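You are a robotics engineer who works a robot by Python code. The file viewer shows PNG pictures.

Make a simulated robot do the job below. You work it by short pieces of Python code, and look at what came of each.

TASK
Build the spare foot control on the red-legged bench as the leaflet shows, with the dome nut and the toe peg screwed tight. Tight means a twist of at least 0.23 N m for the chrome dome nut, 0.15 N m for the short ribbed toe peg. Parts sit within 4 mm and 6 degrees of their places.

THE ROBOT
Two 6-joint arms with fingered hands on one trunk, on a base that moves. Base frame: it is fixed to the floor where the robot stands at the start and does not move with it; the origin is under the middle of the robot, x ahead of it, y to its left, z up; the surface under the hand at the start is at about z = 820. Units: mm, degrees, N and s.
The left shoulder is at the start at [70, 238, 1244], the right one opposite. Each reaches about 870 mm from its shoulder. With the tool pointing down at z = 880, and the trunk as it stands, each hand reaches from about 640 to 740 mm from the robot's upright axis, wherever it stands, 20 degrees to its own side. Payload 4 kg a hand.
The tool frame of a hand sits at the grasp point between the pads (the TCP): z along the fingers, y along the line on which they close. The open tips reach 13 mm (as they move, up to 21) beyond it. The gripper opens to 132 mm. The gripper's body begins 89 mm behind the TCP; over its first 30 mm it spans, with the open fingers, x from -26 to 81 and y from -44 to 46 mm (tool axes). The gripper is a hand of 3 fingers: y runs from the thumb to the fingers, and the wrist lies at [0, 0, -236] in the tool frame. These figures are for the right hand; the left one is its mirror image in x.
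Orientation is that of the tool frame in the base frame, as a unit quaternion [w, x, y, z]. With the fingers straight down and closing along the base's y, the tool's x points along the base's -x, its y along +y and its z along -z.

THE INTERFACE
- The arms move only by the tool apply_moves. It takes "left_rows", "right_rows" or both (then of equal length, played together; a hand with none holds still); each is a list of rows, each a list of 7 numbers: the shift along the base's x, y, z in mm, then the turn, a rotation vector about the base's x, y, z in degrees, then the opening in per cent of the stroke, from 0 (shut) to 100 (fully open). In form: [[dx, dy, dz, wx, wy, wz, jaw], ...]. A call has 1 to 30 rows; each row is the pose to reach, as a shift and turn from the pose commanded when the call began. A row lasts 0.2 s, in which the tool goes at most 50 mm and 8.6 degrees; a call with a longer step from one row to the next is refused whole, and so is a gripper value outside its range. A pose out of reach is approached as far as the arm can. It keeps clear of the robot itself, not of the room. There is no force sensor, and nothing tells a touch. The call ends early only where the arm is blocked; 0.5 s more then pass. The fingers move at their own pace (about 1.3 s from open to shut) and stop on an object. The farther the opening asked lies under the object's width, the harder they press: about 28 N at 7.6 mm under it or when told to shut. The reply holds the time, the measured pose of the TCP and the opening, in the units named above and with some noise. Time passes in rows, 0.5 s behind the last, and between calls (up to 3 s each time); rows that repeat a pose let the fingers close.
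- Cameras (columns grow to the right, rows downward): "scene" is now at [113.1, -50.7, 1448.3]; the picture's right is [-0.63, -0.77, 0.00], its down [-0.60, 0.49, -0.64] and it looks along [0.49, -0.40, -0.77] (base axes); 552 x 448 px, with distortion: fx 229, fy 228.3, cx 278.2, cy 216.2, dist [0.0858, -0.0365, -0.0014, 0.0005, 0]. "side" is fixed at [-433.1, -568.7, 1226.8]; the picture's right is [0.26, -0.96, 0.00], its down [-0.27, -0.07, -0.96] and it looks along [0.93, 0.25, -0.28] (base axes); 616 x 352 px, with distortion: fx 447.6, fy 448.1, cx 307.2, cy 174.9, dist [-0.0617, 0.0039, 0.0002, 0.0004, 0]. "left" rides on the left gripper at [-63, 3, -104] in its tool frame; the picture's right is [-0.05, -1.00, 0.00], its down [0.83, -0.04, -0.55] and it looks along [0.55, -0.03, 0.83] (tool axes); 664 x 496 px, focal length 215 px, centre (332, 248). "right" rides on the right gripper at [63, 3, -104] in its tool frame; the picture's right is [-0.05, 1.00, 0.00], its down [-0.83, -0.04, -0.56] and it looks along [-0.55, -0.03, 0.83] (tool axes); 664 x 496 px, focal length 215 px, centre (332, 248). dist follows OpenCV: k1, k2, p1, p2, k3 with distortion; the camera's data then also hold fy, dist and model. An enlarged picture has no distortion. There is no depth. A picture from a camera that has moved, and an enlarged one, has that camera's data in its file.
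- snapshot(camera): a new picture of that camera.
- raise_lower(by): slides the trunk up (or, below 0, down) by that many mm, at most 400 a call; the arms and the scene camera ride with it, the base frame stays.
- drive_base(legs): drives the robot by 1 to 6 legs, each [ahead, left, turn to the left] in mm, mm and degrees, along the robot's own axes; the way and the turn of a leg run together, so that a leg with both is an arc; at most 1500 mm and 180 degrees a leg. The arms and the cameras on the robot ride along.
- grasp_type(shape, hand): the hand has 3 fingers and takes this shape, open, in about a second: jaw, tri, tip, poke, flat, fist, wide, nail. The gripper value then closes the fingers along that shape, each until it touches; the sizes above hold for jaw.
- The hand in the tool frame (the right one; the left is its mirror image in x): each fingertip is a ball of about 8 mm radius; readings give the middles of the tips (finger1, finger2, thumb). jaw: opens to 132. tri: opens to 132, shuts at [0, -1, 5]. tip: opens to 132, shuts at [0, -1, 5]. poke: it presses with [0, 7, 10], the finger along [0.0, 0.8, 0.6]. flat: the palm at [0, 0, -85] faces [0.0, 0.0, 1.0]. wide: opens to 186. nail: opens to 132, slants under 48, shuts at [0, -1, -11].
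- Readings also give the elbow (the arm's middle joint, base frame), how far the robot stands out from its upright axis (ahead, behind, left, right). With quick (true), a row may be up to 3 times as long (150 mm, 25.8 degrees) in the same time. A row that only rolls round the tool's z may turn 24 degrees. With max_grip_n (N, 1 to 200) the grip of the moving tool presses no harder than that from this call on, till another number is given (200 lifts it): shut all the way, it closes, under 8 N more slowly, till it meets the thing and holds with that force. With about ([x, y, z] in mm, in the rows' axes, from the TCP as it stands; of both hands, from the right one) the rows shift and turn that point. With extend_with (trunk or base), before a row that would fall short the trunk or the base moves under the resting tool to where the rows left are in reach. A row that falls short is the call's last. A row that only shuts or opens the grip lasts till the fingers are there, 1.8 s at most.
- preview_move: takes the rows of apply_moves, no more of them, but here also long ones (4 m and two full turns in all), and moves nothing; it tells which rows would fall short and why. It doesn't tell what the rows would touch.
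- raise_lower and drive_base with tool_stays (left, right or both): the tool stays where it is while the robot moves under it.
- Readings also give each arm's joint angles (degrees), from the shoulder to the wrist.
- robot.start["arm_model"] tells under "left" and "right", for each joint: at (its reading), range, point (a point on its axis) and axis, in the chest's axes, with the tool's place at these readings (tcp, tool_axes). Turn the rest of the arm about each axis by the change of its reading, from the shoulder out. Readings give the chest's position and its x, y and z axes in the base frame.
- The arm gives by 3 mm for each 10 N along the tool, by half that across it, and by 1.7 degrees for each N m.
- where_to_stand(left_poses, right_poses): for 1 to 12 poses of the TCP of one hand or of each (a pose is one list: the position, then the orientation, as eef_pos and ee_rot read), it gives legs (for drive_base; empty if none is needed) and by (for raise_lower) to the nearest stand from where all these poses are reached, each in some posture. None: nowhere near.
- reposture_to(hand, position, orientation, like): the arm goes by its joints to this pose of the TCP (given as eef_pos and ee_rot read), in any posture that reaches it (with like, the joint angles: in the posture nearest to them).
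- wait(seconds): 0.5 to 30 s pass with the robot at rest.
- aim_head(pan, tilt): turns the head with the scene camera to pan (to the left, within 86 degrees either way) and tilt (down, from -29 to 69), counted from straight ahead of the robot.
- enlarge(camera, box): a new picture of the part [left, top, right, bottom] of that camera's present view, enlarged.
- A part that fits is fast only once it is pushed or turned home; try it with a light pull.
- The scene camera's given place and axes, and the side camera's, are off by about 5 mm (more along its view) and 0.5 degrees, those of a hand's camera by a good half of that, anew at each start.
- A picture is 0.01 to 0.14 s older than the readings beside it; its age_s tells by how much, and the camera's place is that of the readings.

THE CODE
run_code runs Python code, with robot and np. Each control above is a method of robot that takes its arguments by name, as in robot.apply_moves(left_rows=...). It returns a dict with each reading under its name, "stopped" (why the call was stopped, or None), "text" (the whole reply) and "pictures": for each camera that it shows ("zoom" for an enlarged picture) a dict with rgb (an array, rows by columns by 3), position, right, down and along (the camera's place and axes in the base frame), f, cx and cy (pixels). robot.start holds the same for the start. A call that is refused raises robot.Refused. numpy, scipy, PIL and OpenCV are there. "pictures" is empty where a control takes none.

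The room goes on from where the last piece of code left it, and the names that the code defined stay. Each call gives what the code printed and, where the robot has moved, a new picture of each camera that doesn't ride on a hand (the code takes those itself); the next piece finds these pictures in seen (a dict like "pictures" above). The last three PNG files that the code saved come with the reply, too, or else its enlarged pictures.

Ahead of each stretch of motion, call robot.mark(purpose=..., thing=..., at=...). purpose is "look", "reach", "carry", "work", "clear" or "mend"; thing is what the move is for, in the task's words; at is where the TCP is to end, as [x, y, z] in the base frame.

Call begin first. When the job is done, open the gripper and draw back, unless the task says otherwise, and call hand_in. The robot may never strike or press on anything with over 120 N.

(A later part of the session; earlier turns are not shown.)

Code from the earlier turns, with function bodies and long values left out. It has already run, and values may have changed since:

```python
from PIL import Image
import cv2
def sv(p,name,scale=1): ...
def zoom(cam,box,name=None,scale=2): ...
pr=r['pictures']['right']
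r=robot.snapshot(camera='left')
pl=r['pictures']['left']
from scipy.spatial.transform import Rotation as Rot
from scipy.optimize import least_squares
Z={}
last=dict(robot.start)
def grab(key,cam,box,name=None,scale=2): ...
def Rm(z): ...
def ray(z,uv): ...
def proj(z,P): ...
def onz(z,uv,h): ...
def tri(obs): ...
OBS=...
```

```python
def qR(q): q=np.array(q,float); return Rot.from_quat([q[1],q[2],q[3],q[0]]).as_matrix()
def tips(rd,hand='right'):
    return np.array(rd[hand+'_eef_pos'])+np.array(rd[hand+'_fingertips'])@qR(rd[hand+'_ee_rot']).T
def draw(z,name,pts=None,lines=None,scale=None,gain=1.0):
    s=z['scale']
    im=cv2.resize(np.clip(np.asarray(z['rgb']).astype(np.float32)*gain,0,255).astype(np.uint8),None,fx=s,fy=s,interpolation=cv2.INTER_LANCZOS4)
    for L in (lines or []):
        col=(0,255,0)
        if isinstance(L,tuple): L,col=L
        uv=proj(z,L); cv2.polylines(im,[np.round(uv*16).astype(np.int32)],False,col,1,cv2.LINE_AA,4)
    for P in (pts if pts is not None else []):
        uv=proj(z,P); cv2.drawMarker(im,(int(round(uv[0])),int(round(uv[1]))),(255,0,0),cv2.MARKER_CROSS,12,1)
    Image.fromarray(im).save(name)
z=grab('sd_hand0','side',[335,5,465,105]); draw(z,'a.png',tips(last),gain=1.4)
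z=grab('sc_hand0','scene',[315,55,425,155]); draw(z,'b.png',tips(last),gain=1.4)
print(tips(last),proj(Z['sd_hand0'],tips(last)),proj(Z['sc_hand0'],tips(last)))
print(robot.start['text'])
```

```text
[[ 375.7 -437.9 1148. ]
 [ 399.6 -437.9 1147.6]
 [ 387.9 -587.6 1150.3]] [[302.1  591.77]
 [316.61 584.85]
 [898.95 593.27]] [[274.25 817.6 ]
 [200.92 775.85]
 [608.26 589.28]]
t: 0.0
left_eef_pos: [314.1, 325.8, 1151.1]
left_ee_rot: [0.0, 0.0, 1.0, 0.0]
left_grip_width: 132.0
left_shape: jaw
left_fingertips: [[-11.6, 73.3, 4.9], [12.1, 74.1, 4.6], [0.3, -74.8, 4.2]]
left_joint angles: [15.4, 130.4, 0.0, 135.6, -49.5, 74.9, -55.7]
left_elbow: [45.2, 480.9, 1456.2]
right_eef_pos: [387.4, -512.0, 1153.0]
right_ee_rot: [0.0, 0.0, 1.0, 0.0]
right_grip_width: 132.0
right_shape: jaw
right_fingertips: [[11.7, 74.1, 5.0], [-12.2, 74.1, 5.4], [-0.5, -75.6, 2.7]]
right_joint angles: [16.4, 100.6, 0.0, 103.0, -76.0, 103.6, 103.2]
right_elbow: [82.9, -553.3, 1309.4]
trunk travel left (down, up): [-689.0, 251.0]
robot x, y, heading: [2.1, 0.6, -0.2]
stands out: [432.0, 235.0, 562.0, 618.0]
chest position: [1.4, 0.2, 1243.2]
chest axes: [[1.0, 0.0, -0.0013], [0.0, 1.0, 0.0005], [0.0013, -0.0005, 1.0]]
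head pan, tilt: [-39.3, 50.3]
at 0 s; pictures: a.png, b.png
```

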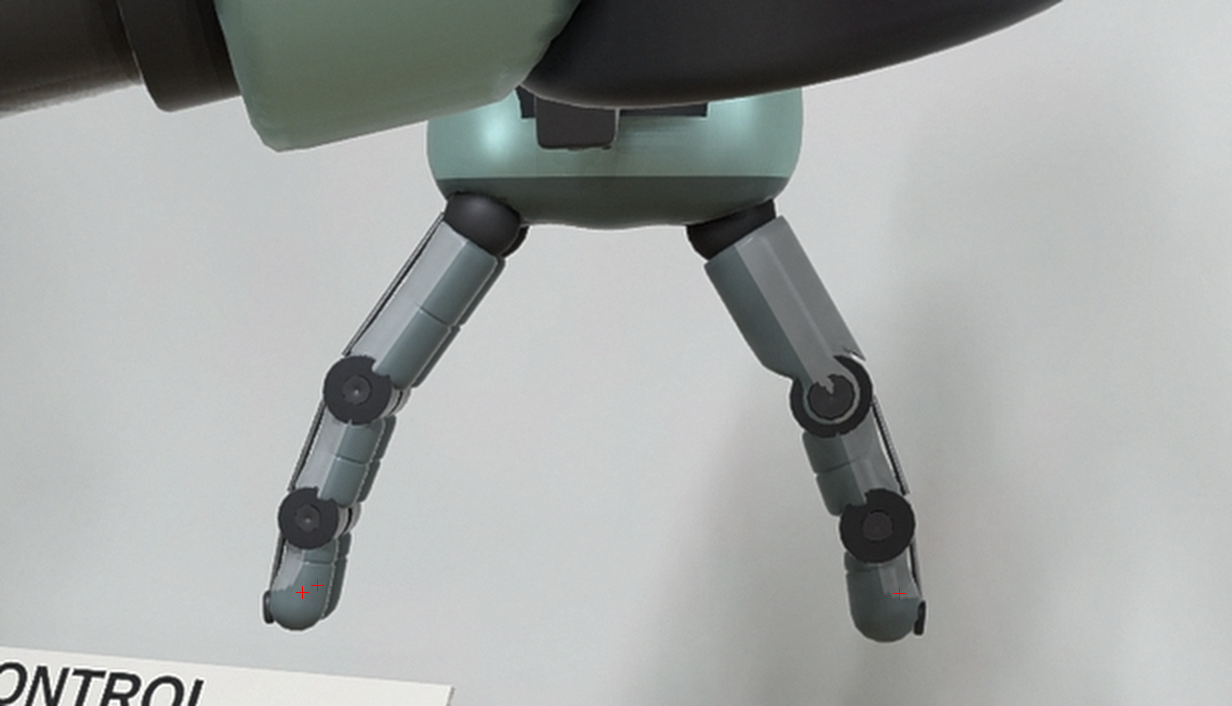

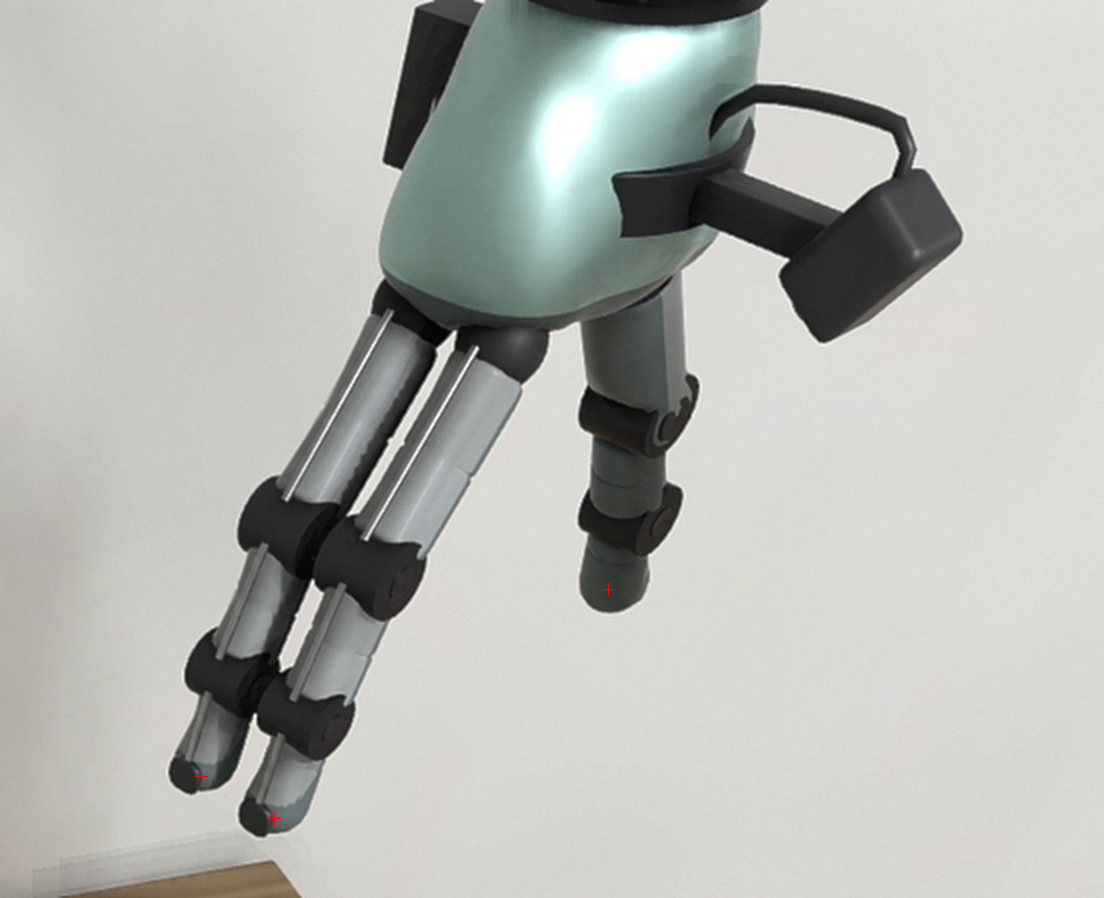

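```python
r=robot.snapshot(camera='right'); print({k:v for k,v in r.items() if k!='pictures'})
for i in range(4):
    p=robot.snapshot(camera='right')['pictures']['right']; print(p['position'],p['along'].tolist(),p['right'].tolist(),p['f'],p['age_s'])
for i in range(3):
    p=robot.snapshot(camera='scene')['pictures']['scene']; print(p['position'],p['along'].tolist(),p['right'].tolist(),p['f'],p['age_s'])
AM=robot.start['arm_model']
def fk(q,hand='right',chest=None):
    m=AM[hand]; P=np.array(m['tcp'],float); R=np.array(m['tool_axes'],float).T
    for j in range(6,-1,-1):
        if j==2: continue
        a=np.array(m['axis'][j]);a=a/np.linalg.norm(a);p=np.array(m['point'][j])
        Rj=Rot.from_rotvec(a*np.radians(q[j]-m['at'][j])).as_matrix()
        P=p+Rj@(P-p);R=Rj@R
    c=np.array(last['chest position']) if chest is None else np.array(chest); C=np.array(last['chest axes']).T
    return c+C@P,C@R
def ik(P,R,q0,hand='right',chest=None):
    idx=[0,1,3,4,5,6]
    def f(x):
        q=np.zeros(7);q[idx]=x;p,r=fk(q,hand,chest)
        return np.r_[p-P,Rot.from_matrix(r@R.T).as_rotvec()*300]
    s=least_squares(f,np.array(q0,float)[idx]);q=np.zeros(7);q[idx]=s.x
    rg=np.array(AM[hand]['range']);mg=np.minimum(q-rg[:,0],rg[:,1]-q)[idx].min()
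    return q,np.linalg.norm(s.fun),mg
def Rdown(yaw,tilt=0):
    # yaw: turn about base z from the start orientation; tilt>0 leans the hand's body toward the camera side
    return Rot.from_euler('z',yaw,degrees=True).as_matrix()@np.diag([-1.,1,-1])@Rot.from_euler('y',-tilt,degrees=True).as_matrix()
q0=last['right_joint angles']
print(fk(q0))
for nm,P in [('bush',[303,-510,850]),('spin',[540,-96,1030]),('spinlow',[540,-96,870]),('lever',[400,-380,845]),('rod',[490,-440,850]),('rodplace',[620,-30,880]),('pin',[326,-355,865]),('peg',[429,-587,930]),('pegup',[540,-96,1120]),('toe',[368,-310,880]),('toeplace',[485,-220,920])]:
    for yaw,tilt in [(67,0),(67,30)]:
        q,e,mg=ik(np.array(P,float),Rdown(yaw,tilt),q0); print(nm,yaw,tilt,q,round(e,1),round(mg,1))
```

```text
{'stopped': None, 'text': 'taken', 'taken': ''}
[ 323.4 -508.5 1258.6] [0.5539, -0.028, -0.8321] [0.052, 0.9986, 0.0009] 215.3 0.017
[ 323.4 -508.5 1258.6] [0.5539, -0.028, -0.8321] [0.052, 0.9986, 0.0009] 215.3 0.017
[ 323.4 -508.5 1258.6] [0.5539, -0.028, -0.8321] [0.052, 0.9986, 0.0009] 215.3 0.017
[ 323.4 -508.5 1258.6] [0.5539, -0.028, -0.8321] [0.052, 0.9986, 0.0009] 215.3 0.017
[ 113.1  -50.7 1448.3] [0.4933, -0.4045, -0.7701] [-0.6337, -0.7736, 0.0005] 229.0 0.024
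[ 113.1  -50.7 1448.3] [0.4933, -0.4045, -0.7701] [-0.6337, -0.7736, 0.0005] 229.0 0.024
[ 113.1  -50.7 1448.3] [0.4933, -0.4045, -0.7701] [-0.6337, -0.7736, 0.0005] 229.0 0.024
(array([ 385.4 , -510.88, 1153.55]), array([[-1.,  0.,  0.],
       [ 0.,  1., -0.],
       [-0., -0., -1.]]))
bush 67 0 [-31.78  90.     0.   106.4  -99.25  65.19  41.78] 50.3 34.2
bush 67 30 [-43.45  90.01   0.    78.16 -38.84  57.79 -19.8 ] 60.9 22.6
spin 67 0 [  45.57  -23.76    0.     90.17 -203.84  135.74   22.9 ] 0.0 -39.8
spin 67 30 [ -37.92  187.21    0.    107.25 -117.55  -36.49  155.64] 0.0 -40.2
spinlow 67 0 [  29.55  -21.85    0.     84.88 -200.9   114.79   25.1 ] 0.0 -36.9
spinlow 67 30 [  18.99   -6.15    0.     99.25 -158.02  104.17   32.48] 0.0 6.0
lever 67 0 [   0.26   41.16    0.    114.41 -136.1   108.38   39.65] 0.0 6.6
lever 67 30 [-42.7  101.25   0.   107.02 -52.38  30.72  12.25] 0.0 23.3
rod 67 0 [  19.18   35.33    0.     89.85 -144.71  109.07   22.91] 0.0 5.9
rod 67 30 [   9.73   51.36    0.     81.02 -100.68   85.65   15.9 ] 0.0 29.4
rodplace 67 0 [  50.4   -22.27    0.     50.11 -194.32  102.3    37.41] 0.0 -30.3
rodplace 67 30 [  34.    -13.34    0.     76.15 -165.04   95.45   32.54] 0.0 -1.0
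pin 67 0 [ -41.55  118.26    0.    131.46 -104.75   42.98   81.81] 0.0 12.5
pin 67 30 [-36.77  90.     0.   115.49 -76.72  40.68  31.73] 50.8 28.5
peg 67 0 [-33.6  111.01   0.    85.52 -66.33  58.12  18.07] 0.0 32.4
peg 67 30 [  3.58  74.39   0.    65.94 -75.7   87.48  -1.64] 0.0 27.5
pegup 67 0 [-31.34 202.46   0.    86.66  21.73  61.77  24.45] 0.0 -55.5
pegup 67 30 [ -26.81  186.93    0.    105.41 -129.94  -44.73  171.03] 0.0 -39.9
toe 67 0 [   0.66   29.23    0.    128.04 -144.34  123.16   44.06] 0.0 -8.2
toe 67 30 [-31.53  90.     0.   122.63 -84.92  40.85  44.95] 13.4 21.4
toeplace 67 0 [-48.65 183.8    0.   107.42   6.18  23.99  20.2 ] 0.0 -36.8
toeplace 67 30 [  13.53   24.47    0.    113.56 -125.49  104.98   45.49] 0.0 10.0
at 0 s; pictures: none, as the robot has not moved
```

```python
m=AM['right']; AX=[np.array(a)/max(np.linalg.norm(a),1e-9) for a in m['axis']]; PT=[np.array(p) for p in m['point']]; AT=np.array(m['at']); RG=np.array(m['range'])
S0=PT[1]; W0=PT[5]; R0=np.array(m['tool_axes']).T; U_,_,V_=np.linalg.svd(R0); R0=U_@V_; T0=np.array(m['tcp']); WT=R0.T@(W0-T0)
def rot(a,t):
    K=np.array([[0,-a[2],a[1]],[a[2],0,-a[0]],[-a[1],a[0],0]]);return np.eye(3)+np.sin(t)*K+(1-np.cos(t))*K@K
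def sp1(w,u,v):
    up=u-w*(w@u);vp=v-w*(w@v);return np.arctan2(w@np.cross(up,vp),up@vp)
def sp2(w1,w2,u,v):
    c=w1@w2;al=(c*(w2@u)-w1@v)/(c*c-1);be=(c*(w1@v)-w2@u)/(c*c-1);x=np.cross(w1,w2)
    g2=(u@u-al*al-be*be-2*al*be*c)/(x@x)
    if g2<0: return []
    return [(sp1(w1,z,v),sp1(w2,u,z)) for z in [al*w1+be*w2+s*np.sqrt(g2)*x for s in (1,-1)]]
def sp3(w,r,p,q,d):
    u=p-r;v=q-r;up=u-w*(w@u);vp=v-w*(w@v);d2=d*d-(w@(p-q))**2;t0=np.arctan2(w@np.cross(up,vp),up@vp)
    c=(up@up+vp@vp-d2)/(2*np.linalg.norm(up)*np.linalg.norm(vp))
    return [] if abs(c)>1 else [t0+np.arccos(c),t0-np.arccos(c)]
def wrap(a): return (a+180)%360-180
def ika(P,R,stand):
    # stand = x,y,heading,chest z
    C=Rot.from_euler('z',stand[2],degrees=True).as_matrix();c=np.array([stand[0],stand[1],stand[3]])
    p=C.T@(np.array(P,float)-c);r=C.T@R;W=p+r@WT;out=[]
    for t4 in sp3(AX[3],PT[3],W0,S0,np.linalg.norm(W-S0)):
        q4=wrap(AT[3]+np.degrees(t4))
        if not 0<q4<150: continue
        R4=rot(AX[3],t4);W1=PT[3]+R4@(W0-PT[3])
        for t1,t2 in sp2(AX[0],AX[1],W1-S0,W-S0):
            Ra=rot(AX[0],t1)@rot(AX[1],t2)@R4;Rw=Ra.T@r@R0.T
            for t5,t6 in sp2(AX[4],AX[5],AX[6],Rw@AX[6]):
                R7=(rot(AX[4],t5)@rot(AX[5],t6)).T@Rw;t7=sp1(AX[6],AX[5],R7@AX[5])
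                q=wrap(AT+np.degrees([t1,t2,0,t4,t5,t6,t7]))
                mg=np.minimum(q-RG[:,0],RG[:,1]-q)[[0,1,3,4,5]].min()
                out.append((mg,q))
    return sorted(out,key=lambda t:-t[0])
poses={'bush':[303,-510,850],'bushup':[303,-510,950],'spin':[540,-96,1040],'spinlow':[540,-96,875],'lever':[400,-380,845],'rod':[490,-440,850],'rodplace':[620,-30,880],'rodup':[620,-30,950],'pin':[326,-355,865],'pinplace':[588,-116,890],'peg':[429,-587,930],'pegup':[540,-96,1120],'toe':[368,-310,880],'toeplace':[485,-220,920],'nut':[370,-560,850]}
def score(st,verbose=False):
    w=99
    for nm,P in poses.items():
        s=[t for t in ika(P,Rdown(67),st) if t[1][5]>0 and t[1][1]<90]
        mg=s[0][0] if s else -99
        if verbose: print(nm,round(mg,1),s[0][1] if s else None)
        w=min(w,mg)
        if w<-30 and not verbose: break
    return w
import itertools,time
t=time.time();res=[]
for hd in [0,-23]:
  for x in [0,50,100,150]:
    for y in [-100,-50,0,50,100,150]:
      for h in [1330,1380,1430,1490]:
        res.append((score([x,y,hd,h]),x,y,hd,h))
res.sort(reverse=True);print(time.time()-t)
for r_ in res[:25]: print(np.array(r_))
print([np.array(r_) for r_ in res if r_[1]==0 and r_[2]==0 and r_[3]==0])
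score(res[0][1:],True)
```

```text
1.0634584426879883
[ -13.92   50.    100.      0.   1490.  ]
[ -16.46  150.    150.    -23.   1430.  ]
[ -17.89  150.    150.    -23.   1380.  ]
[ -20.05  100.    150.    -23.   1330.  ]
[ -20.77  150.    150.    -23.   1330.  ]
[ -22.31  100.    100.    -23.   1330.  ]
[ -22.33  100.    100.    -23.   1380.  ]
[ -25.44  150.    100.    -23.   1490.  ]
[ -30.45  150.    100.    -23.   1430.  ]
[ -30.82   50.   -100.    -23.   1430.  ]
[ -31.09  100.    -50.    -23.   1490.  ]
[ -31.16   50.    -50.    -23.   1380.  ]
[ -31.49  150.   -100.      0.   1490.  ]
[ -31.65  150.    100.    -23.   1330.  ]
[ -31.66  100.     50.    -23.   1330.  ]
[ -32.49  100.      0.    -23.   1430.  ]
[ -32.56  100.     50.    -23.   1380.  ]
[ -32.81  150.    100.    -23.   1380.  ]
[ -33.44   50.    -50.    -23.   1330.  ]
[ -34.29   50.   -100.    -23.   1380.  ]
[ -34.47  100.   -100.    -23.   1490.  ]
[ -35.32  150.     50.    -23.   1430.  ]
[ -35.37  150.      0.    -23.   1490.  ]
[ -36.73   50.   -100.    -23.   1330.  ]
[ -37.44  100.      0.    -23.   1380.  ]
[array([ -99,    0,    0,    0, 1490]), array([ -99,    0,    0,    0, 1430]), array([ -99,    0,    0,    0, 1380]), array([ -99,    0,    0,    0, 1330])]
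bush 43.3 [ -16.07   47.8     0.     60.24 -120.73   55.98   -3.36]
bushup 24.7 [-41.34  73.97   0.    83.15 -99.97  47.19  13.99]
spin -8.5 [ 15.83  -7.31   0.    94.76 172.51 110.63  22.36]
spinlow -11.2 [ 15.64  -4.93   0.    64.99 175.22  80.79  25.11]
lever 19.0 [  -5.35   32.45    0.     70.83 -145.     68.74   12.1 ]
rod 14.9 [  23.91   30.18    0.     32.7  -149.12   63.59   -5.2 ]
rodplace -7.9 [ 41.44  -9.93   0.    23.36 171.87  65.53  33.01]
rodup -6.2 [ 32.06 -11.56   0.    52.75 170.22  85.49  29.99]
pin 22.4 [ -23.52   38.4     0.     90.   -141.57   66.56   22.99]
pinplace -13.9 [ 25.54  -2.29   0.    53.58 177.92  79.23  24.39]
peg 20.1 [  28.05   46.12    0.     22.12 -136.36   67.14  -23.45]
pegup -8.7 [ 21.18  -8.43   0.   102.6  170.57 123.7   20.81]
toe 14.7 [ -16.74   31.03    0.     92.8  -149.34   75.74   24.48]
toeplace -3.0 [   3.79   13.      0.     86.87 -167.01   90.81   22.3 ]
nut 17.7 [  18.71   42.34    0.     19.67 -130.19   56.62  -26.44]
at 0 s; pictures: none, as the robot has not moved
```

```python
def score(st,br=1,verbose=False):
    w=99
    for nm,P in poses.items():
        s=[t for t in ika(P,Rdown(67),st) if t[1][5]*br>0 and t[1][1]<90]
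        mg=s[0][0] if s else -99
        if verbose: print(nm,round(mg,1),s[0][1] if s else None)
        w=min(w,mg)
        if w<-10 and not verbose: break
    return w
uB=np.array([0.393,0.9195,0]);vB=np.array([0.9195,-0.393,0])
for br in (1,-1):
    res=[]
    for hd in [-45,-23,0,15,30,45]:
      for x in [-50,0,50,100,150,200]:
        for y in [-150,-100,-50,0,50,100,150,200,250,300]:
          if vB@[x,y,0]>130: continue
          for h in [1380,1430,1460,1490]:
            res.append((score([x,y,hd,h],br),x,y,hd,h,vB@[x,y,0]))
    res.sort(reverse=True)
    print('branch',br)
    for r_ in res[:14]: print(np.array(r_))
    score(res[0][1:5],br,True)
pl['scale']=1
for uv in [(285,30),(240,190),(355,62),(492,155),(357,145),(443,150),(348,215),(430,235)]:
    P=onz(pl,uv,0); print(uv,P,'u,v',uB@P,vB@P)
for uv in [(0,290),(920,990)]:
    P=onz(Z['l0_jig'],uv,820);print('edge',P,uB@P,vB@P)
sv(pl,'a.png',2)
```

```text
branch 1
[ -10.18  100.    150.    -23.   1380.     33.  ]
[ -10.2    50.    100.    -23.   1460.      6.67]
[ -10.24  -50.    -50.    -23.   1430.    -26.32]
[ -10.27    0.   -150.      0.   1490.     58.95]
[ -10.34    0.    100.      0.   1490.    -39.3 ]
[ -10.37  150.     50.    -45.   1460.    118.28]
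[ -10.37   50.      0.    -45.   1430.     45.98]
[ -10.39  -50.   -150.    -23.   1460.     12.98]
[ -10.42  100.    -50.     45.   1490.    111.6 ]
[ -10.48  -50.   -150.     45.   1460.     12.98]
[ -10.58  200.    200.     30.   1380.    105.3 ]
[ -10.63  -50.    -50.    -23.   1460.    -26.32]
[ -10.68  -50.    200.      0.   1380.   -124.58]
[ -10.72  150.     50.    -45.   1490.    118.28]
bush 22.2 [  11.07   38.83    0.     68.47 -141.79   84.23  -13.37]
bushup 19.9 [   9.21   49.05    0.     83.61 -131.54   95.08   -4.84]
spin -10.2 [ 25.27 -33.18   0.    93.02 146.01 117.87  -1.85]
spinlow -2.0 [ 18.19 -25.04   0.    74.87 156.25  94.47   6.37]
lever 2.5 [  13.36   18.99    0.     79.04 -161.5    93.07   -3.55]
rod -4.2 [  39.88   15.32    0.     40.15 -168.16   81.33  -11.79]
rodplace -5.8 [ 37.02 -28.76   0.    43.2  157.34  84.44  20.64]
rodup -9.2 [ 35.3  -32.18   0.    57.39 154.1   96.64  16.81]
pin 11.6 [  -2.02   27.49    0.     98.8  -152.35   95.87    4.07]
pinplace 1.4 [ 29.9  -21.6    0.    61.51 161.4   93.16  10.13]
peg -99 None
pegup -13.5 [ 33.6  -35.08   0.    95.92 142.39 128.45  -4.32]
toe 0.6 [   2.56   16.2     0.    100.57 -163.38  102.78    3.01]
toeplace -8.1 [ 16.97  -7.87   0.    91.2  172.1  108.24  -0.16]
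nut 8.7 [  38.15   31.14    0.     33.14 -155.34   77.03  -26.39]
branch -1
[  -8.7    50.    100.      0.   1490.      6.67]
[ -10.18  100.    150.    -23.   1380.     33.  ]
[ -10.2    50.    100.    -23.   1460.      6.67]
[ -10.27    0.   -150.      0.   1490.     58.95]
[ -10.42  100.    -50.     45.   1490.    111.6 ]
[ -10.48  -50.   -150.     45.   1460.     12.98]
[ -10.58  200.    200.     30.   1380.    105.3 ]
[ -10.82  200.    150.     45.   1380.    124.95]
[ -10.83  200.    150.    -23.   1490.    124.95]
[ -10.85  200.    200.    -23.   1380.    105.3 ]
[ -10.89  100.     50.     45.   1460.     72.3 ]
[ -10.96  150.    200.     30.   1380.     59.33]
[ -10.97   50.    -50.     30.   1460.     65.62]
[ -11.03   50.     50.     15.   1430.     26.32]
bush 49.9 [-16.07  47.8    0.    60.24  59.28 -55.97 176.64]
bushup 24.7 [ -41.34   73.97    0.     83.15   80.04  -47.19 -166.02]
spin 4.4 [  15.83   -7.31    0.     94.76   -7.48 -110.62 -157.63]
spinlow 18.1 [  15.64   -4.93    0.     64.99   -4.78  -80.79 -154.89]
lever 46.3 [  -5.35   32.45    0.     70.83   35.01  -68.73 -167.91]
rod 30.7 [ 23.91  30.18   0.    32.7   30.89 -63.58 174.8 ]
rodplace 13.1 [  41.44   -9.93    0.     23.36   -8.13  -65.52 -146.99]
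rodup 11.4 [  32.06  -11.56    0.     52.75   -9.77  -85.49 -150.01]
pin 42.5 [ -23.52   38.4     0.     90.     38.43  -66.55 -157.01]
pinplace 20.7 [  25.54   -2.29    0.     53.58   -2.08  -79.22 -155.62]
peg 20.1 [ 28.05  46.12   0.    22.12  43.65 -67.13 156.55]
pegup -8.7 [  21.18   -8.43    0.    102.6    -9.42 -123.7  -159.18]
toe 39.3 [ -16.74   31.03    0.     92.8    30.66  -75.74 -155.52]
toeplace 24.2 [   3.79   13.      0.     86.87   13.    -90.81 -157.7 ]
nut 17.7 [ 18.71  42.34   0.    19.67  49.82 -56.61 153.55]
(285, 30) [622.42 540.66   0.  ] u,v 741.7482307009177 359.83595890625065
(240, 190) [-77.13 854.71   0.  ] u,v 755.5957504094494 -406.81870318589165
(355, 62) [536.13 236.91   0.  ] u,v 428.53794274755535 399.8670487681135
(492, 155) [ 191.1  -550.29    0.  ] u,v -430.88706495433536 391.9751540874905
(357, 145) [201.94 188.76   0.  ] u,v 252.92775525310523 111.4962066824801
(443, 150) [ 201.79 -275.71    0.  ] u,v -174.20652932208517 293.901084477561
(348, 215) [-204.9   198.54    0.  ] u,v 102.02754249827507 -266.4338999722659
(430, 235) [-322.35 -366.98    0.  ] u,v -464.11888496995806 -152.18048297539107
edge [451.64 177.26 820.  ] 340.4817802049046 345.6160783514603
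edge [ 295.97 -186.31  820.  ] -54.998341729790894 345.36097535178396
at 0 s; pictures: a.png
```

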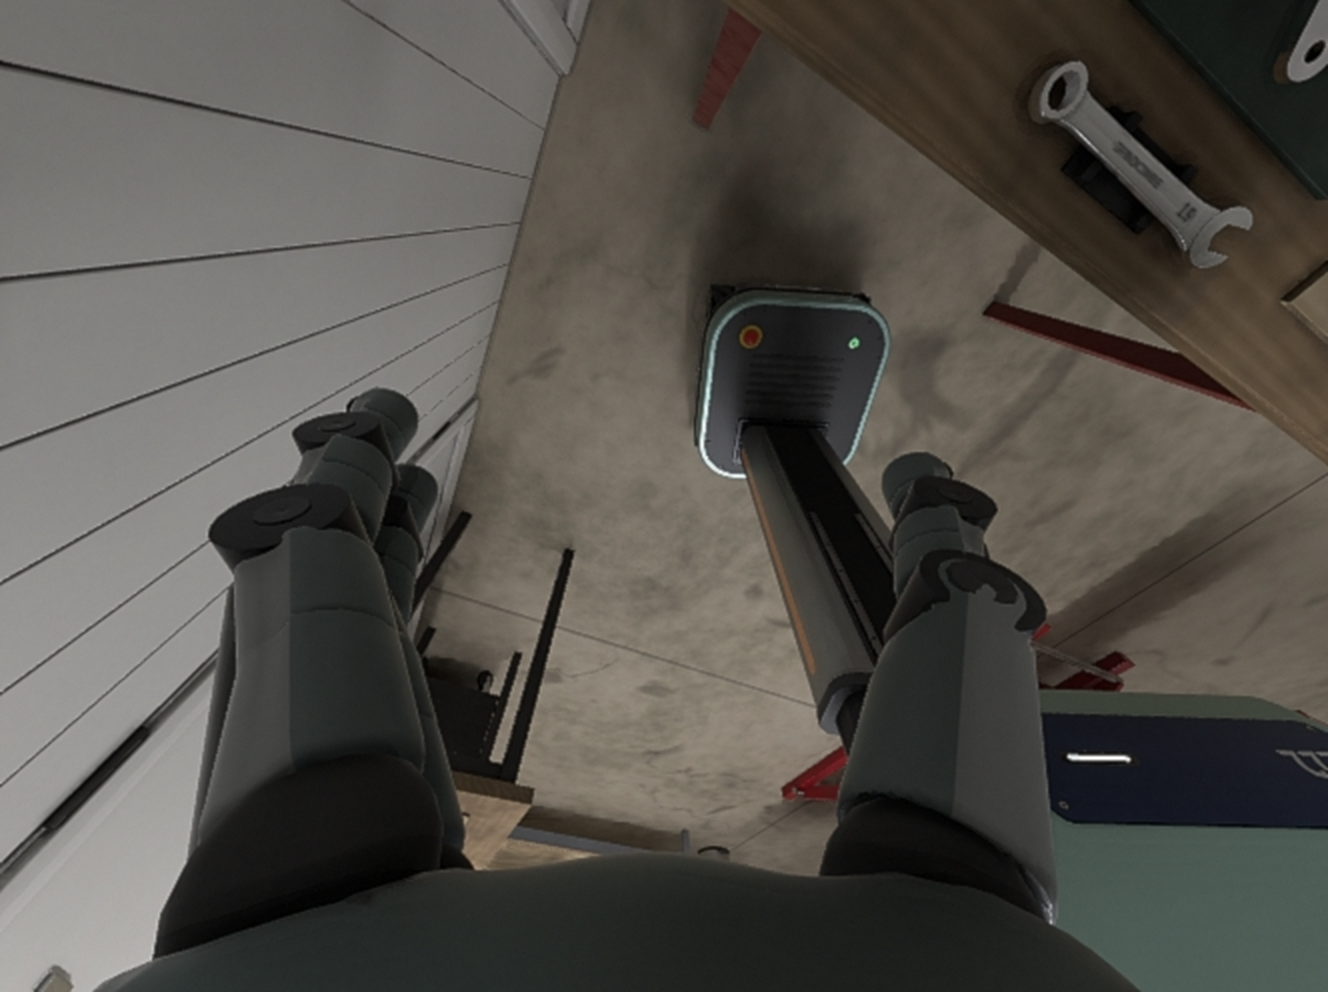

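```python
poses={'bush':[303,-510,853],'bushup':[303,-510,920],'spin':[540,-96,1035],'spinlow':[540,-96,885],'lever':[400,-380,850],'leverup':[526,-128,1035],'rod':[490,-440,855],'rodplace':[620,-35,892],'rodup':[620,-35,940],'pin':[326,-355,870],'pinplace':[588,-116,900],'peg':[429,-587,890],'pegup':[540,-96,1070],'toe':[368,-310,880],'toeplace':[485,-220,920],'nut':[370,-560,850]}
def score(st,br=1,verbose=False):
    w=99
    for nm,P in poses.items():
        s=[t for t in ika(P,Rdown(67),st) if t[1][5]*br>0 and t[1][1]<90 and (br<0 or t[1][4]<0)]
        mg=s[0][0] if s else -99
        if s and nm.startswith('lever'): mg=min(mg,172-abs(s[0][1][6]) if br>0 or s[0][1][6]<0 else -20)
        if verbose: print(nm,round(mg,1),s[0][1] if s else None)
        w=min(w,mg)
        if w<-10 and not verbose: return -99
    return w
for br in (1,-1):
    res=[]
    for hd in [-10,0,10,20,30,40,50]:
      for x in range(-150,101,25):
        for y in range(-125,126,25):
          for h in [1430,1460,1490]:
            res.append((score([x,y,hd,h],br),x,y,hd,h))
    res.sort(reverse=True)
    print('branch',br)
    for r_ in res[:12]: print(np.array(r_))
    print('in place',[r_ for r_ in res if r_[1]==0 and r_[2]==0][:5])
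    score(res[0][1:5],br,True)
def Rq(R):
    q=Rot.from_matrix(R).as_quat(); return [float(q[3]),float(q[0]),float(q[1]),float(q[2])]
r=robot.where_to_stand(right_poses=[list(map(float,poses[k]))+Rq(Rdown(67)) for k in ['bush','spin','spinlow','lever','rod','rodplace','pin','peg','pegup','toe','toeplace','nut']])
print(r['text'])
```

```text
branch 1
[ -99  100  125   50 1490]
[ -99  100  125   50 1460]
[ -99  100  125   50 1430]
[ -99  100  125   40 1490]
[ -99  100  125   40 1460]
[ -99  100  125   40 1430]
[ -99  100  125   30 1490]
[ -99  100  125   30 1460]
[ -99  100  125   30 1430]
[ -99  100  125   20 1490]
[ -99  100  125   20 1460]
[ -99  100  125   20 1430]
in place [(-99, 0, 0, 50, 1490), (-99, 0, 0, 50, 1460), (-99, 0, 0, 50, 1430), (-99, 0, 0, 40, 1490), (-99, 0, 0, 40, 1460)]
bush -99 None
bushup -2.3 [-68.34  32.21   0.    28.36 -16.48  44.21 -64.69]
spin -99 None
spinlow 5.2 [ -60.78   59.68    0.    102.74 -135.69   37.23   91.3 ]
lever -4.5 [-70.49  39.63   0.    61.55 -43.97  17.98 -26.5 ]
leverup -99 None
rod 17.7 [-48.25  43.14   0.    23.94 -43.33  41.69 -36.9 ]
rodplace 24.6 [ -41.37   56.04    0.     95.84 -127.85   52.14   79.12]
rodup 8.1 [ -57.9    80.08    0.    104.97 -120.33   37.43   97.71]
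pin -14.0 [-79.95  34.62   0.    75.19 -41.84   8.65 -31.28]
pinplace 1.1 [ -64.88   71.76    0.     97.89 -122.3    28.59   88.75]
peg -99 None
pegup -99 None
toe -16.9 [ -82.95   42.09    0.     86.55 -110.87    5.13   45.82]
toeplace -99 None
nut -99 None
branch -1
[   1.93   50.    -50.     10.   1490.  ]
[   1.52   50.     50.      0.   1490.  ]
[   0.59   75.     50.      0.   1490.  ]
[   0.21  100.     50.      0.   1490.  ]
[  -0.19   25.      0.     10.   1490.  ]
[  -0.44   75.     25.      0.   1490.  ]
[  -0.52   50.    -25.     10.   1490.  ]
[  -0.94   75.     75.      0.   1490.  ]
[  -1.15   25.     25.     10.   1490.  ]
[  -1.45   50.     25.      0.   1460.  ]
[  -1.73   25.     50.     10.   1490.  ]
[  -1.74  100.     75.      0.   1490.  ]
in place [(-99, 0, 0, 50, 1490), (-99, 0, 0, 50, 1460), (-99, 0, 0, 50, 1430), (-99, 0, 0, 40, 1490), (-99, 0, 0, 40, 1460)]
bush 23.3 [ -42.65   48.79    0.     90.97   48.17  -48.06 -146.05]
bushup 4.0 [ -62.     75.24    0.    104.86   53.12  -34.7  -121.23]
spin 3.7 [  12.86  -19.33    0.     95.01  -19.77 -107.67 -148.73]
spinlow 9.7 [  12.93  -13.33    0.     68.57  -13.08  -82.13 -142.12]
lever 26.1 [ -20.51   26.14    0.     92.46   25.8   -71.77 -145.87]
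leverup 5.1 [   9.42  -15.52    0.    100.84  -16.28 -109.92 -150.06]
rod 43.1 [  -3.99   30.55    0.     73.44   32.26  -71.93 -155.77]
rodplace 8.6 [  40.09  -14.4     0.     26.74  -11.77  -68.22 -133.17]
rodup 7.0 [  33.2   -15.98    0.     47.41  -13.41  -81.95 -136.16]
pin 31.7 [ -34.32   25.46    0.    106.77   22.09  -71.13 -139.48]
pinplace 13.9 [  21.09   -9.09    0.     61.13   -8.52  -82.62 -142.59]
peg 47.0 [ -19.01   52.32    0.     70.99   59.53  -60.32 -164.28]
pegup 1.9 [  14.62  -20.81    0.     98.99  -21.9  -113.07 -150.44]
toe 35.1 [ -25.6    16.37    0.    105.99   15.    -79.88 -142.48]
toeplace 21.9 [  -2.94    1.02    0.     95.99    1.05  -93.12 -146.89]
nut 38.3 [ -27.71   48.36    0.     75.42   55.66  -53.35 -160.58]
legs: None
by: None
at 0 s; pictures: scene, side
```

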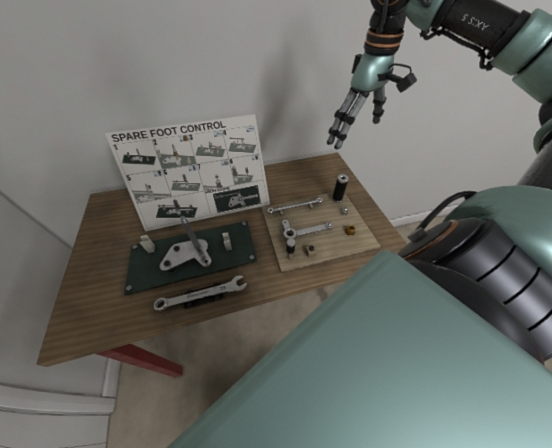

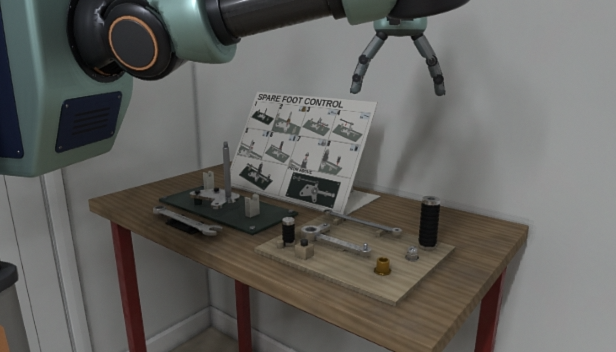

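```python
poses={'bush':[303,-510,853],'spin':[540,-96,1030],'spinlow':[540,-96,885],'lever':[400,-380,850],'leverup':[526,-128,1030],'rod':[490,-440,855],'rodplace':[620,-35,892],'pin':[326,-355,870],'pinplace':[588,-116,900],'peg':[429,-587,890],'pegup':[540,-96,1065],'toe':[368,-310,880],'toeplace':[485,-220,920],'nut':[370,-560,850]}
def pm(nm,P,st,br):
    s=[t for t in ika(P,Rdown(67),st) if t[1][5]*br>0 and t[1][1]<147 and (br<0 or t[1][4]<0)]
    best=(-99,None)
    for mg,q in s:
        mg=min(mg,q[1]+15,abs(q[5])-10,q[3]-12)
        if nm.startswith('lever'): mg=min(mg,172-abs(q[6]) if br>0 or q[6]<0 else -20)
        if mg>best[0]: best=(mg,q)
    return best
HS=[1490,1450,1410,1370,1330]
def score(st,br=1,verbose=False,cut=-2):
    w=99
    for nm in ['spin','pegup','leverup','peg','rodplace','bush','nut','pin','spinlow','lever','rod','pinplace','toe','toeplace']:
        P=poses[nm]
        b=[pm(nm,P,list(st)+[h],br) for h in (HS if nm not in('spin','pegup','leverup') or verbose else HS[:1])]; i=int(np.argmax([x[0] for x in b]))
        if verbose: print(nm,np.array([x[0] for x in b]).round(0),b[i][1])
        w=min(w,b[i][0])
        if w<cut and not verbose: return -99
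    return w
for br in (1,-1):
    res=[]
    for hd in [-10,0,10,20,30,40,50]:
      for x in range(-150,151,25):
        for y in range(-125,251,25):
            res.append((score([x,y,hd],br),x,y,hd))
    res.sort(reverse=True)
    print('branch',br)
    for r_ in res[:12]: print(np.array(r_))
    score(res[0][1:4],br,True)
```

```text
branch 1
[  9.26 -50.    75.    30.  ]
[   9.2 -125.     0.    40. ]
[  8.82 -50.   100.    30.  ]
[  7.41  25.   150.    20.  ]
[   7.34 -100.    -25.     40.  ]
[  7.06 -75.    75.    30.  ]
[  6.94 -25.    50.    30.  ]
[   6.83 -100.      0.     40.  ]
[   6.42 -125.    -25.     40.  ]
[   6.16 -150.      0.     40.  ]
[  5.95  50.   150.    20.  ]
[  5.61 -50.    50.    30.  ]
spin [18. 14. 17. 21. 24.] [-31.75 122.8    0.   109.2  -69.81  49.64  74.24]
pegup [14. 16. 20. 24. 26.] [-24.9  120.89   0.   110.13 -69.35  56.32  73.77]
leverup [24. 22. 23. 34. 32.] [-30.67 108.88   0.   110.22 -83.98  54.98  76.52]
peg [-99. -99. -99.  22. -99.] [-44.4   74.08   0.    34.08 -55.72  56.38 -20.1 ]
rodplace [2. 3. 5. 7. 9.] [  24.68   27.24    0.     76.78 -154.74  102.89   46.84]
bush [ 20.   4. -21. -99. -99.] [-46.11  54.46   0.    49.56 -74.2   35.98 -11.05]
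nut [-99.   6.  20.  -6. -99.] [-45.93  65.16   0.    41.7  -61.63  45.94 -17.64]
pin [ 10. -15. -99. -99. -99.] [ -56.31   61.07    0.     86.59 -114.18   32.24   47.35]
spinlow [11. 14. 18. 20. 16.] [   2.29   37.96    0.     92.86 -141.91   94.62   54.77]
lever [ 31.  19. -99. -99. -99.] [ -34.9    53.89    0.     66.75 -108.25   44.32   25.82]
rod [-99.  30.  39.  20. -99.] [-26.57  65.05   0.    54.51 -93.39  54.4   12.63]
pinplace [13. 16. 19. 20. 16.] [  10.49   39.33    0.     82.75 -141.27   94.94   48.4 ]
toe [ 18.  -0. -99. -99. -99.] [ -47.84   59.91    0.     89.6  -119.67   42.04   52.45]
toeplace [ 36.  42.  33. -99. -99.] [ -24.37   59.76    0.     93.57 -121.54   67.55   56.33]
branch -1
[  13.95 -150.    -25.     40.  ]
[  13.18 -150.      0.     40.  ]
[  12.95 -150.    -50.     40.  ]
[  11.83 -150.    -75.     40.  ]
[  11.79 -125.    -25.     40.  ]
[  11.55 -125.     50.     30.  ]
[  11.2 -150.  -100.    40. ]
[  10.73 -100.     50.     30.  ]
[ 10.67 -50.    50.    30.  ]
[ 10.65  25.   150.    20.  ]
[ 10.57 -75.    75.    30.  ]
[ 10.46 -75.    50.    30.  ]
spin [19. 14.  9. 13. 15.] [  17.35   37.63    0.     75.78   35.88  -96.01 -125.67]
pegup [15. 10. 12. 14. 15.] [ -37.88  131.51    0.     90.39  131.32  -51.94 -116.66]
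leverup [21. 17. 13. 21. 25.] [ -36.47  122.43    0.     94.18  119.72  -51.45 -112.51]
peg [-99. -99.  14.   8. -99.] [-26.96  66.36   0.    25.95 107.03 -58.73 168.42]
rodplace [-99. -99. -99.  20.  24.] [  44.71   27.66    0.     42.96   19.26  -91.15 -136.86]
bush [ 17.   1. -99. -99. -99.] [ -48.96   55.81    0.     57.72   99.42  -33.48 -170.28]
nut [-99.  23.  13. -99. -99.] [-33.07  58.27   0.    35.08 105.08 -47.65 172.59]
pin [ 18.   2. -99. -99. -99.] [ -48.07   58.79    0.     85.36   63.53  -39.77 -123.25]
spinlow [31. 35. 28. 22. 17.] [  20.31   29.91    0.     55.76   28.34  -80.26 -133.54]
lever [ 26.  28.  11. -99. -99.] [ -38.12   61.57    0.     72.98   75.61  -45.66 -138.12]
rod [-99.  19.  35.  34. -99.] [ -16.88   62.05    0.     47.15   81.13  -58.88 -161.59]
pinplace [-99.  26.  31.  24.  18.] [  28.61   34.22    0.     50.15   29.74  -84.48 -138.23]
toe [ 29.  18. -99. -99. -99.] [ -37.11   56.05    0.     84.87   59.53  -50.22 -122.57]
toeplace [ 42.  40.  40.  43. -99.] [ -18.94   71.32    0.     92.23   70.64  -71.87 -114.79]
at 0 s; pictures: none, as the robot has not moved
```

```python
def mgn(P,R,st,j7=True):
    best=(-99,None)
    for mg,q in ika(P,R,st):
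        if q[5]>0 or q[1]>90: continue
        mg=min(mg,q[1]+18,abs(q[5])-10,q[3]-15,85-q[1])
        if j7: mg=min(mg,172-abs(q[6]))
        if mg>best[0]: best=(mg,q)
    return best
PL={'bush':([[303,-510,850],[310,-500,910]],[(y,30) for y in (-200,-150,-110,-70,-30,10,50)]),
'bushplace':([[540,-96,1030],[540,-96,878]],[(y,30) for y in (-30,10,50)]),
'lever':([[395,-388,845],[400,-380,930]],[(67,0)]),
'leverplace':([[522,-137,1030],[522,-137,875]],[(67,0)]),
'rod':([[492,-440,850],[492,-440,930]],[(67,0),(-113,0)]),
'rodplace':([[620,-35,888],[620,-35,930]],[(-113,0)]),
'pin':([[326,-355,868],[326,-355,930]],[(-80,0)]),
'pinplace':([[588,-116,900],[588,-116,950]],[(-80,0)]),
'peg':([[429,-587,895],[429,-587,960]],[(-80,0)]),
'pegplace':([[540,-96,1075],[540,-96,950]],[(-80,0)]),
'nut':([[370,-560,850],[370,-560,920]],[(-80,0)]),
'nutplace':([[540,-96,1030]],[(-80,0)]),
'toe':([[368,-310,880],[368,-310,950]],[(-80,0)]),
'toeplace':([[485,-220,950],[485,-220,910]],[(-80,0)])}
def score2(st,verbose=False):
    out=[]
    for nm,(Ps,os_) in PL.items():
        b=[]
        for h in (1490,1460,1430):
            b.append(max((min(mgn(P,Rdown(*o),list(st)+[h])[0] for P in Ps),o) for o in os_))
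        out.append([x[0] for x in b])
        if verbose: print(nm,np.array(out[-1]).round(0),b[0][1],[mgn(P,Rdown(*b[0][1]),list(st)+[1490])[1] for P in Ps])
    out=np.array(out); return out[:,0].min(),out[:,1].min(),out.max(1).min()
res=[]
for hd in [0,5,10,15,20]:
  for x in range(-25,101,25):
    for y in range(-25,126,25):
        res.append(score2([x,y,hd])+(x,y,hd))
res=np.array(res)
for c in (0,1,2): print(res[np.argsort(-res[:,c])[:8]])
score2([0,0,12],True)
score2(res[np.argmax(res[:,0])][3:],True)
```

```text
[[ -0.37 -99.    -0.37 -25.    25.    20.  ]
 [ -0.51  -5.28  -0.51  50.    75.     0.  ]
 [ -0.62 -99.    -0.62  50.   -25.    10.  ]
 [ -0.79  -5.55  -0.79  50.    25.     5.  ]
 [ -0.93  -4.83  -0.93  75.    50.     0.  ]
 [ -1.    -5.83  -1.    25.     0.    10.  ]
 [ -1.12  -3.8   -1.12  50.     0.     5.  ]
 [ -1.56  -6.34  -1.56  75.    25.     5.  ]]
[[-99.    -2.78   1.18  25.     0.     5.  ]
 [-99.    -3.54   1.15  25.    75.     0.  ]
 [ -1.12  -3.8   -1.12  50.     0.     5.  ]
 [-99.    -3.89   0.74  50.    50.     0.  ]
 [-99.    -4.22   0.49  25.    25.     5.  ]
 [-99.    -4.34  -3.23  50.    25.     0.  ]
 [-99.    -4.4    0.3   25.   -25.    10.  ]
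 [-99.    -4.66   0.11 -25.    50.    15.  ]]
[[-99.   -99.     2.23   0.    25.     5.  ]
 [-99.   -99.     2.17  25.    50.     0.  ]
 [-99.   -99.     1.75   0.   -25.    10.  ]
 [-99.   -99.     1.36 -25.    50.    10.  ]
 [-99.   -99.     1.34   0.    50.     5.  ]
 [-99.   -99.     1.18 -25.    75.    10.  ]
 [-99.    -2.78   1.18  25.     0.     5.  ]
 [-99.    -3.54   1.15  25.    75.     0.  ]]
bush [30. 28. 27.] (-110, 30) [array([-22.36,  33.92,   0.  ,  80.54,   9.01, -75.87,  36.56]), array([-27.92,  41.73,   0.  ,  94.71,  16.1 , -84.72,  41.76])]
bushplace [24. 24. 24.] (50, 30) [array([   0.97,    9.03,    0.  ,  105.41,   26.51,  -81.47, -124.31]), array([   2.31,    5.63,    0.  ,   76.34,   28.03,  -56.8 , -138.02])]
lever [21. 25. 24.] (67, 0) [array([ -15.27,   33.98,    0.  ,   80.63,   35.86,  -67.12, -150.68]), array([ -21.73,   45.81,    0.  ,   98.51,   43.82,  -74.39, -138.69])]
leverplace [ 5. -0. -5.] (67, 0) [array([  14.  ,    0.95,    0.  ,   95.85,    1.01, -109.92, -144.88]), array([  13.8 ,    0.64,    0.  ,   67.8 ,    0.66,  -81.68, -145.25])]
rod [37. 35. 33.] (-113, 0) [array([  7.49,  33.68,   0.  ,  53.41,  36.61, -67.3 ,  13.99]), array([ -0.7 ,  42.63,   0.  ,  74.02,  43.91, -77.7 ,  23.99])]
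rodplace [-99.  10.  10.] (-113, 0) [None, array([ 41.84,  -7.09,   0.  ,  33.36,  -5.42, -75.56,  41.11])]
pin [29. 25.  8.] (-80, 0) [array([-30.11,  35.83,   0.  ,  98.5 ,  33.45, -66.96,   7.38]), array([-36.69,  48.91,   0.  , 110.93,  40.63, -68.36,  18.82])]
pinplace [18. 18. 14.] (-80, 0) [array([ 28.08,  -0.17,   0.  ,  51.56,  -0.12, -79.72,   2.11]), array([ 25.87,  -0.19,   0.  ,  64.2 ,  -0.14, -90.15,   2.09])]
peg [ 22.  14. -99.] (-80, 0) [array([ -3.47,  50.98,   0.  ,  49.44,  60.52, -63.03, -32.55]), array([-17.13,  63.3 ,   0.  ,  65.83,  72.37, -63.69, -22.1 ])]
pegplace [ -0.  -5. -10.] (-80, 0) [array([  20.87,   -5.47,    0.  ,   94.41,   -5.62, -115.33,    1.55]), array([ 17.14,  -4.23,   0.  ,  76.75,  -4.02, -94.  ,   2.98])]
nut [ 21.  10. -99.] (-80, 0) [array([-15.51,  48.5 ,   0.  ,  57.05,  61.57, -55.21, -27.76]), array([-31.8 ,  63.71,   0.  ,  74.8 ,  73.55, -52.69, -15.21])]
nutplace [ 7.  2. -3.] (-80, 0) [array([  18.59,   -5.03,    0.  ,   89.25,   -4.98, -107.92,    2.08])]
toe [32. 27. 22.] (-80, 0) [array([-21.11,  27.99,   0.  ,  98.52,  26.8 , -76.53,   6.09]), array([-24.84,  38.17,   0.  , 111.93,  34.45, -82.98,  15.44])]
toeplace [19. 14.  9.] (-80, 0) [array([  2.43,  13.83,   0.  ,  93.84,  13.93, -96.23,   2.93]), array([  2.75,  12.28,   0.  ,  86.42,  12.29, -89.33,   1.24])]
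bush [31. 25. 17.] (-150, 30) [array([-14.23,  43.18,   0.  ,  55.98,  37.36, -78.19,  59.31]), array([-24.8 ,  52.88,   0.  ,  73.45,  48.05, -83.75,  68.6 ])]
bushplace [36. 33. 30.] (50, 30) [array([  -5.34,   29.71,    0.  ,  106.46,   41.33,  -71.19, -112.82]), array([  -1.87,   17.93,    0.  ,   77.48,   39.08,  -52.56, -133.11])]
lever [ 22.   8. -99.] (67, 0) [array([ -22.89,   43.93,    0.  ,   76.28,   49.18,  -57.72, -148.24]), array([ -36.23,   62.79,    0.  ,   94.68,   59.94,  -56.09, -132.01])]
leverplace [ 7.  3. -2.] (67, 0) [array([   9.71,   19.56,    0.  ,   98.23,   20.27, -107.53, -134.11]), array([  10.04,   13.  ,    0.  ,   70.59,   12.97,  -81.2 , -141.34])]
rod [30. 25. 18.] (-113, 0) [array([  3.45,  41.9 ,   0.  ,  45.3 ,  49.43, -61.4 ,  10.63]), array([-10.26,  53.99,   0.  ,  68.2 ,  59.38, -67.73,  24.05])]
rodplace [ 8. 22. 22.] (-113, 0) [array([ 43.08,   3.66,   0.  ,  23.22,   2.94, -66.46,  39.33]), array([ 35.87,   4.01,   0.  ,  44.21,   3.32, -80.23,  40.08])]
pin [ 12. -99. -99.] (-80, 0) [array([-39.46,  48.09,   0.  ,  95.11,  45.26, -54.12,  14.67]), array([-54.12,  70.68,   0.  , 107.51,  52.31, -44.47,  33.87])]
pinplace [24. 19. 14.] (-80, 0) [array([ 24.02,  11.59,   0.  ,  56.03,  10.74, -80.72,   3.46]), array([ 22.06,  12.98,   0.  ,  67.91,  12.04, -90.55,   5.16])]
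peg [ 16.   5. -99.] (-80, 0) [array([ -3.53,  54.64,   0.  ,  31.72,  72.79, -58.48, -44.5 ]), array([-27.66,  68.72,   0.  ,  54.23,  90.7 , -55.7 , -31.28])]
pegplace [ -0.  -5. -10.] (-80, 0) [array([  17.67,   13.12,    0.  ,   97.84,   13.87, -115.37,   11.98]), array([ 13.78,   9.97,   0.  ,  80.45,   9.73, -94.45,   8.35])]
nut [ 16.  -1. -99.] (-80, 0) [array([-18.95,  52.01,   0.  ,  44.12,  76.95, -49.98, -37.66]), array([-43.22,  68.77,   0.  ,  65.18,  94.01, -43.  , -25.06])]
nutplace [ 7.  2. -3.] (-80, 0) [array([  15.34,   11.99,    0.  ,   92.72,   12.19, -108.07,   10.6 ])]
toe [ 24.   6. -99.] (-80, 0) [array([-29.63,  42.19,   0.  ,  96.33,  40.08, -65.21,  14.66]), array([-39.38,  60.99,   0.  , 109.71,  50.08, -61.97,  29.5 ])]
toeplace [25. 22. 18.] (-80, 0) [array([ -3.91,  30.71,   0.  ,  94.12,  30.66, -89.7 ,  12.1 ]), array([ -2.81,  27.01,   0.  ,  86.71,  27.14, -84.33,   8.49])]
at 0 s; pictures: none, as the robot has not moved
```

```python
CAL={c:np.zeros(6) for c in ['scene','side','right','left']}
def pose(z,cal=None):
    R=Rm0(z); c=(CAL if cal is None else cal)[z['cam']]
    p=np.array(z['position'],float)+R@c[:3]; R=R@Rot.from_rotvec(np.radians(c[3:])).as_matrix()
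    return p,R
def Rm0(z):
    if '_R' not in z:
        R=np.array([z['right'],z['down'],z['along']]).T;U,_,Vt=np.linalg.svd(R); z['_R']=U@Vt
    return z['_R']
def ray(z,uv,cal=None):
    s=z.get('scale',1); u=(uv[0]+0.5)/s-0.5; v=(uv[1]+0.5)/s-0.5; p,R=pose(z,cal)
    d=R@np.array([(u-z['cx'])/z['f'],(v-z['cy'])/z['f'],1.]); return p,d/np.linalg.norm(d)
def proj(z,P,cal=None):
    s=z.get('scale',1); p,R=pose(z,cal); q=(np.asarray(P,float)-p)@R
    return np.stack([(z['f']*q[...,0]/q[...,2]+z['cx']+0.5)*s-0.5,(z['f']*q[...,1]/q[...,2]+z['cy']+0.5)*s-0.5],-1)
T=tips(last)
KNOWN=[(T[0],'sd_hand0',(298,599)),(T[2],'sd_hand0',(884,606)),(T[0],'sc_hand0',(276,803)),(T[1],'sc_hand0',(207,762)),(T[2],'sc_hand0',(614,580))]
def BA(verbose=True):
    global CAL
    names=list(OBS);cams=list(CAL)
    X0=np.concatenate([np.concatenate([CAL[c] for c in cams])]+[tri(OBS[k])[0] for k in names])
    def res(x,det=False):
        cal={c:x[6*i:6*i+6] for i,c in enumerate(cams)};r=[];info=[]
        for i,k in enumerate(names):
            P=x[24+3*i:27+3*i]
            for key,uv in OBS[k]:
                z=Z[key];d=np.linalg.norm(P-z['position']);e=(proj(z,P,cal)-uv)/z['scale']/z['f']*d
                r.append(e/(0.35+d/2500));info.append((k,key,e))
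        for P,key,uv in KNOWN:
            z=Z[key];d=np.linalg.norm(P-z['position']);e=(proj(z,P,cal)-uv)/z['scale']/z['f']*d;r.append(e/1.0);info.append(('known',key,e))
        for c in cams:
            sg=np.array([4,4,7,.4,.4,.4]) if c in('scene','side') else np.array([2,2,3.5,.25,.25,.25]); r.append(cal[c]/sg)
        return info if det else np.concatenate(r)
    s=least_squares(res,X0,loss='soft_l1',f_scale=2)
    CAL={c:s.x[6*i:6*i+6] for i,c in enumerate(cams)}
    PTS.update({k:s.x[24+3*i:27+3*i] for i,k in enumerate(names)})
    if verbose:
        for c in cams: print(c,CAL[c])
        inf=res(s.x,True);print('rms mm',np.sqrt(np.mean([e@e for _,_,e in inf])))
        for k,key,e in inf:
            if np.linalg.norm(e)>1.2: print('  big',k,key,e)
        for k in names: print(k,PTS[k],'u,v',round(uB@PTS[k],1),round(vB@PTS[k],1))
PTS={}
BA()
```

```text
scene [ 1.06  1.64  1.42 -0.17 -0.08 -0.22]
side [-0.96  1.69 -3.31  0.3   0.17  0.06]
right [-1.2   0.76  5.07 -0.15 -0.15  0.26]
left [-0.82 -0.1  -0.94 -0.35  0.71 -0.11]
rms mm 0.5191145561032491
  big tray_NL sd_tray [-1.11  0.75]
  big known sd_hand0 [-0.99  1.47]
bush_top [ 305.91 -510.47  854.44] u,v -349.2 481.9
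peg_top [ 430.68 -587.87  936.98] u,v -371.3 627.0
rod_R [ 458.61 -523.83  850.9 ] u,v -301.4 627.6
rod_L [ 529.52 -358.22  851.89] u,v -121.3 627.7
hub_top [ 414.36 -346.75  851.93] u,v -156.0 517.3
arm_hole [ 462.36 -367.15  843.72] u,v -155.9 569.4
toe_top [ 370.33 -310.93  887.02] u,v -140.4 462.7
pin_top [ 328.56 -356.25  864.86] u,v -198.4 442.1
tray_NL [ 337.29 -247.22  829.2 ] u,v -94.8 407.3
tray_NR [ 210.99 -542.07  829.96] u,v -415.5 407.0
spin_top [ 543.16  -96.85 1000.05] u,v 124.4 537.5
plate_hole [485.27 -94.42 861.22] u,v 103.9 483.3
bolt_NR [ 428.87 -207.44  834.79] u,v -22.2 475.9
bolt_FR [ 551.63 -260.67  835.42] u,v -22.9 609.7
bolt_NL [560.43  98.53 835.2 ] u,v 310.8 476.6
ring [459.99  49.36 845.55] u,v 226.2 403.6
stud_top [ 360.63 -470.63  856.34] u,v -291.0 516.6
nut_top [ 372.25 -560.47  856.32] u,v -369.1 562.5
at 0 s; pictures: none, as the robot has not moved
```

```python
def fullcam(cam):
    p=dict(robot.snapshot(camera=cam)['pictures'][cam]);p['cam']=cam;p['scale']=1;return p
def projfull(p,P):
    c,R=pose(p);q=(np.asarray(P,float)-c)@R;x,y=q[0]/q[2],q[1]/q[2]
    if 'dist' in p:
        k1,k2,p1,p2,k3=p['dist'];r2=x*x+y*y;g=1+k1*r2+k2*r2*r2
        x,y=x*g+2*p1*x*y+p2*(r2+2*x*x),y*g+p1*(r2+2*y*y)+2*p2*x*y
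    return np.array([p['f']*x+p['cx'],p.get('fy',p['f'])*y+p['cy']])
def look(key,cam,P,mag=6,name=None,scale=2):
    p=fullcam(cam);uv=projfull(p,P);H,W=p['rgb'].shape[:2];w,h=W/mag,H/mag
    l=min(max(uv[0]-w/2,0),W-w);t=min(max(uv[1]-h/2,0),H-h)
    return grab(key,cam,[round(l),round(t),round(l+w),round(t+h)],name,scale)
look('sd_a','side',[340,-535,845],6,'a.png')
look('sd_b','side',[370,-340,855],6,'b.png')
look('sd_c','side',[520,-150,870],6,'c.png')
for k in ['sd_a','sd_b','sd_c']: print(Z[k]['f'])
```

```text
2635.5
2665.6
2661.9
at 0 s; pictures: a.png, b.png, c.png
```

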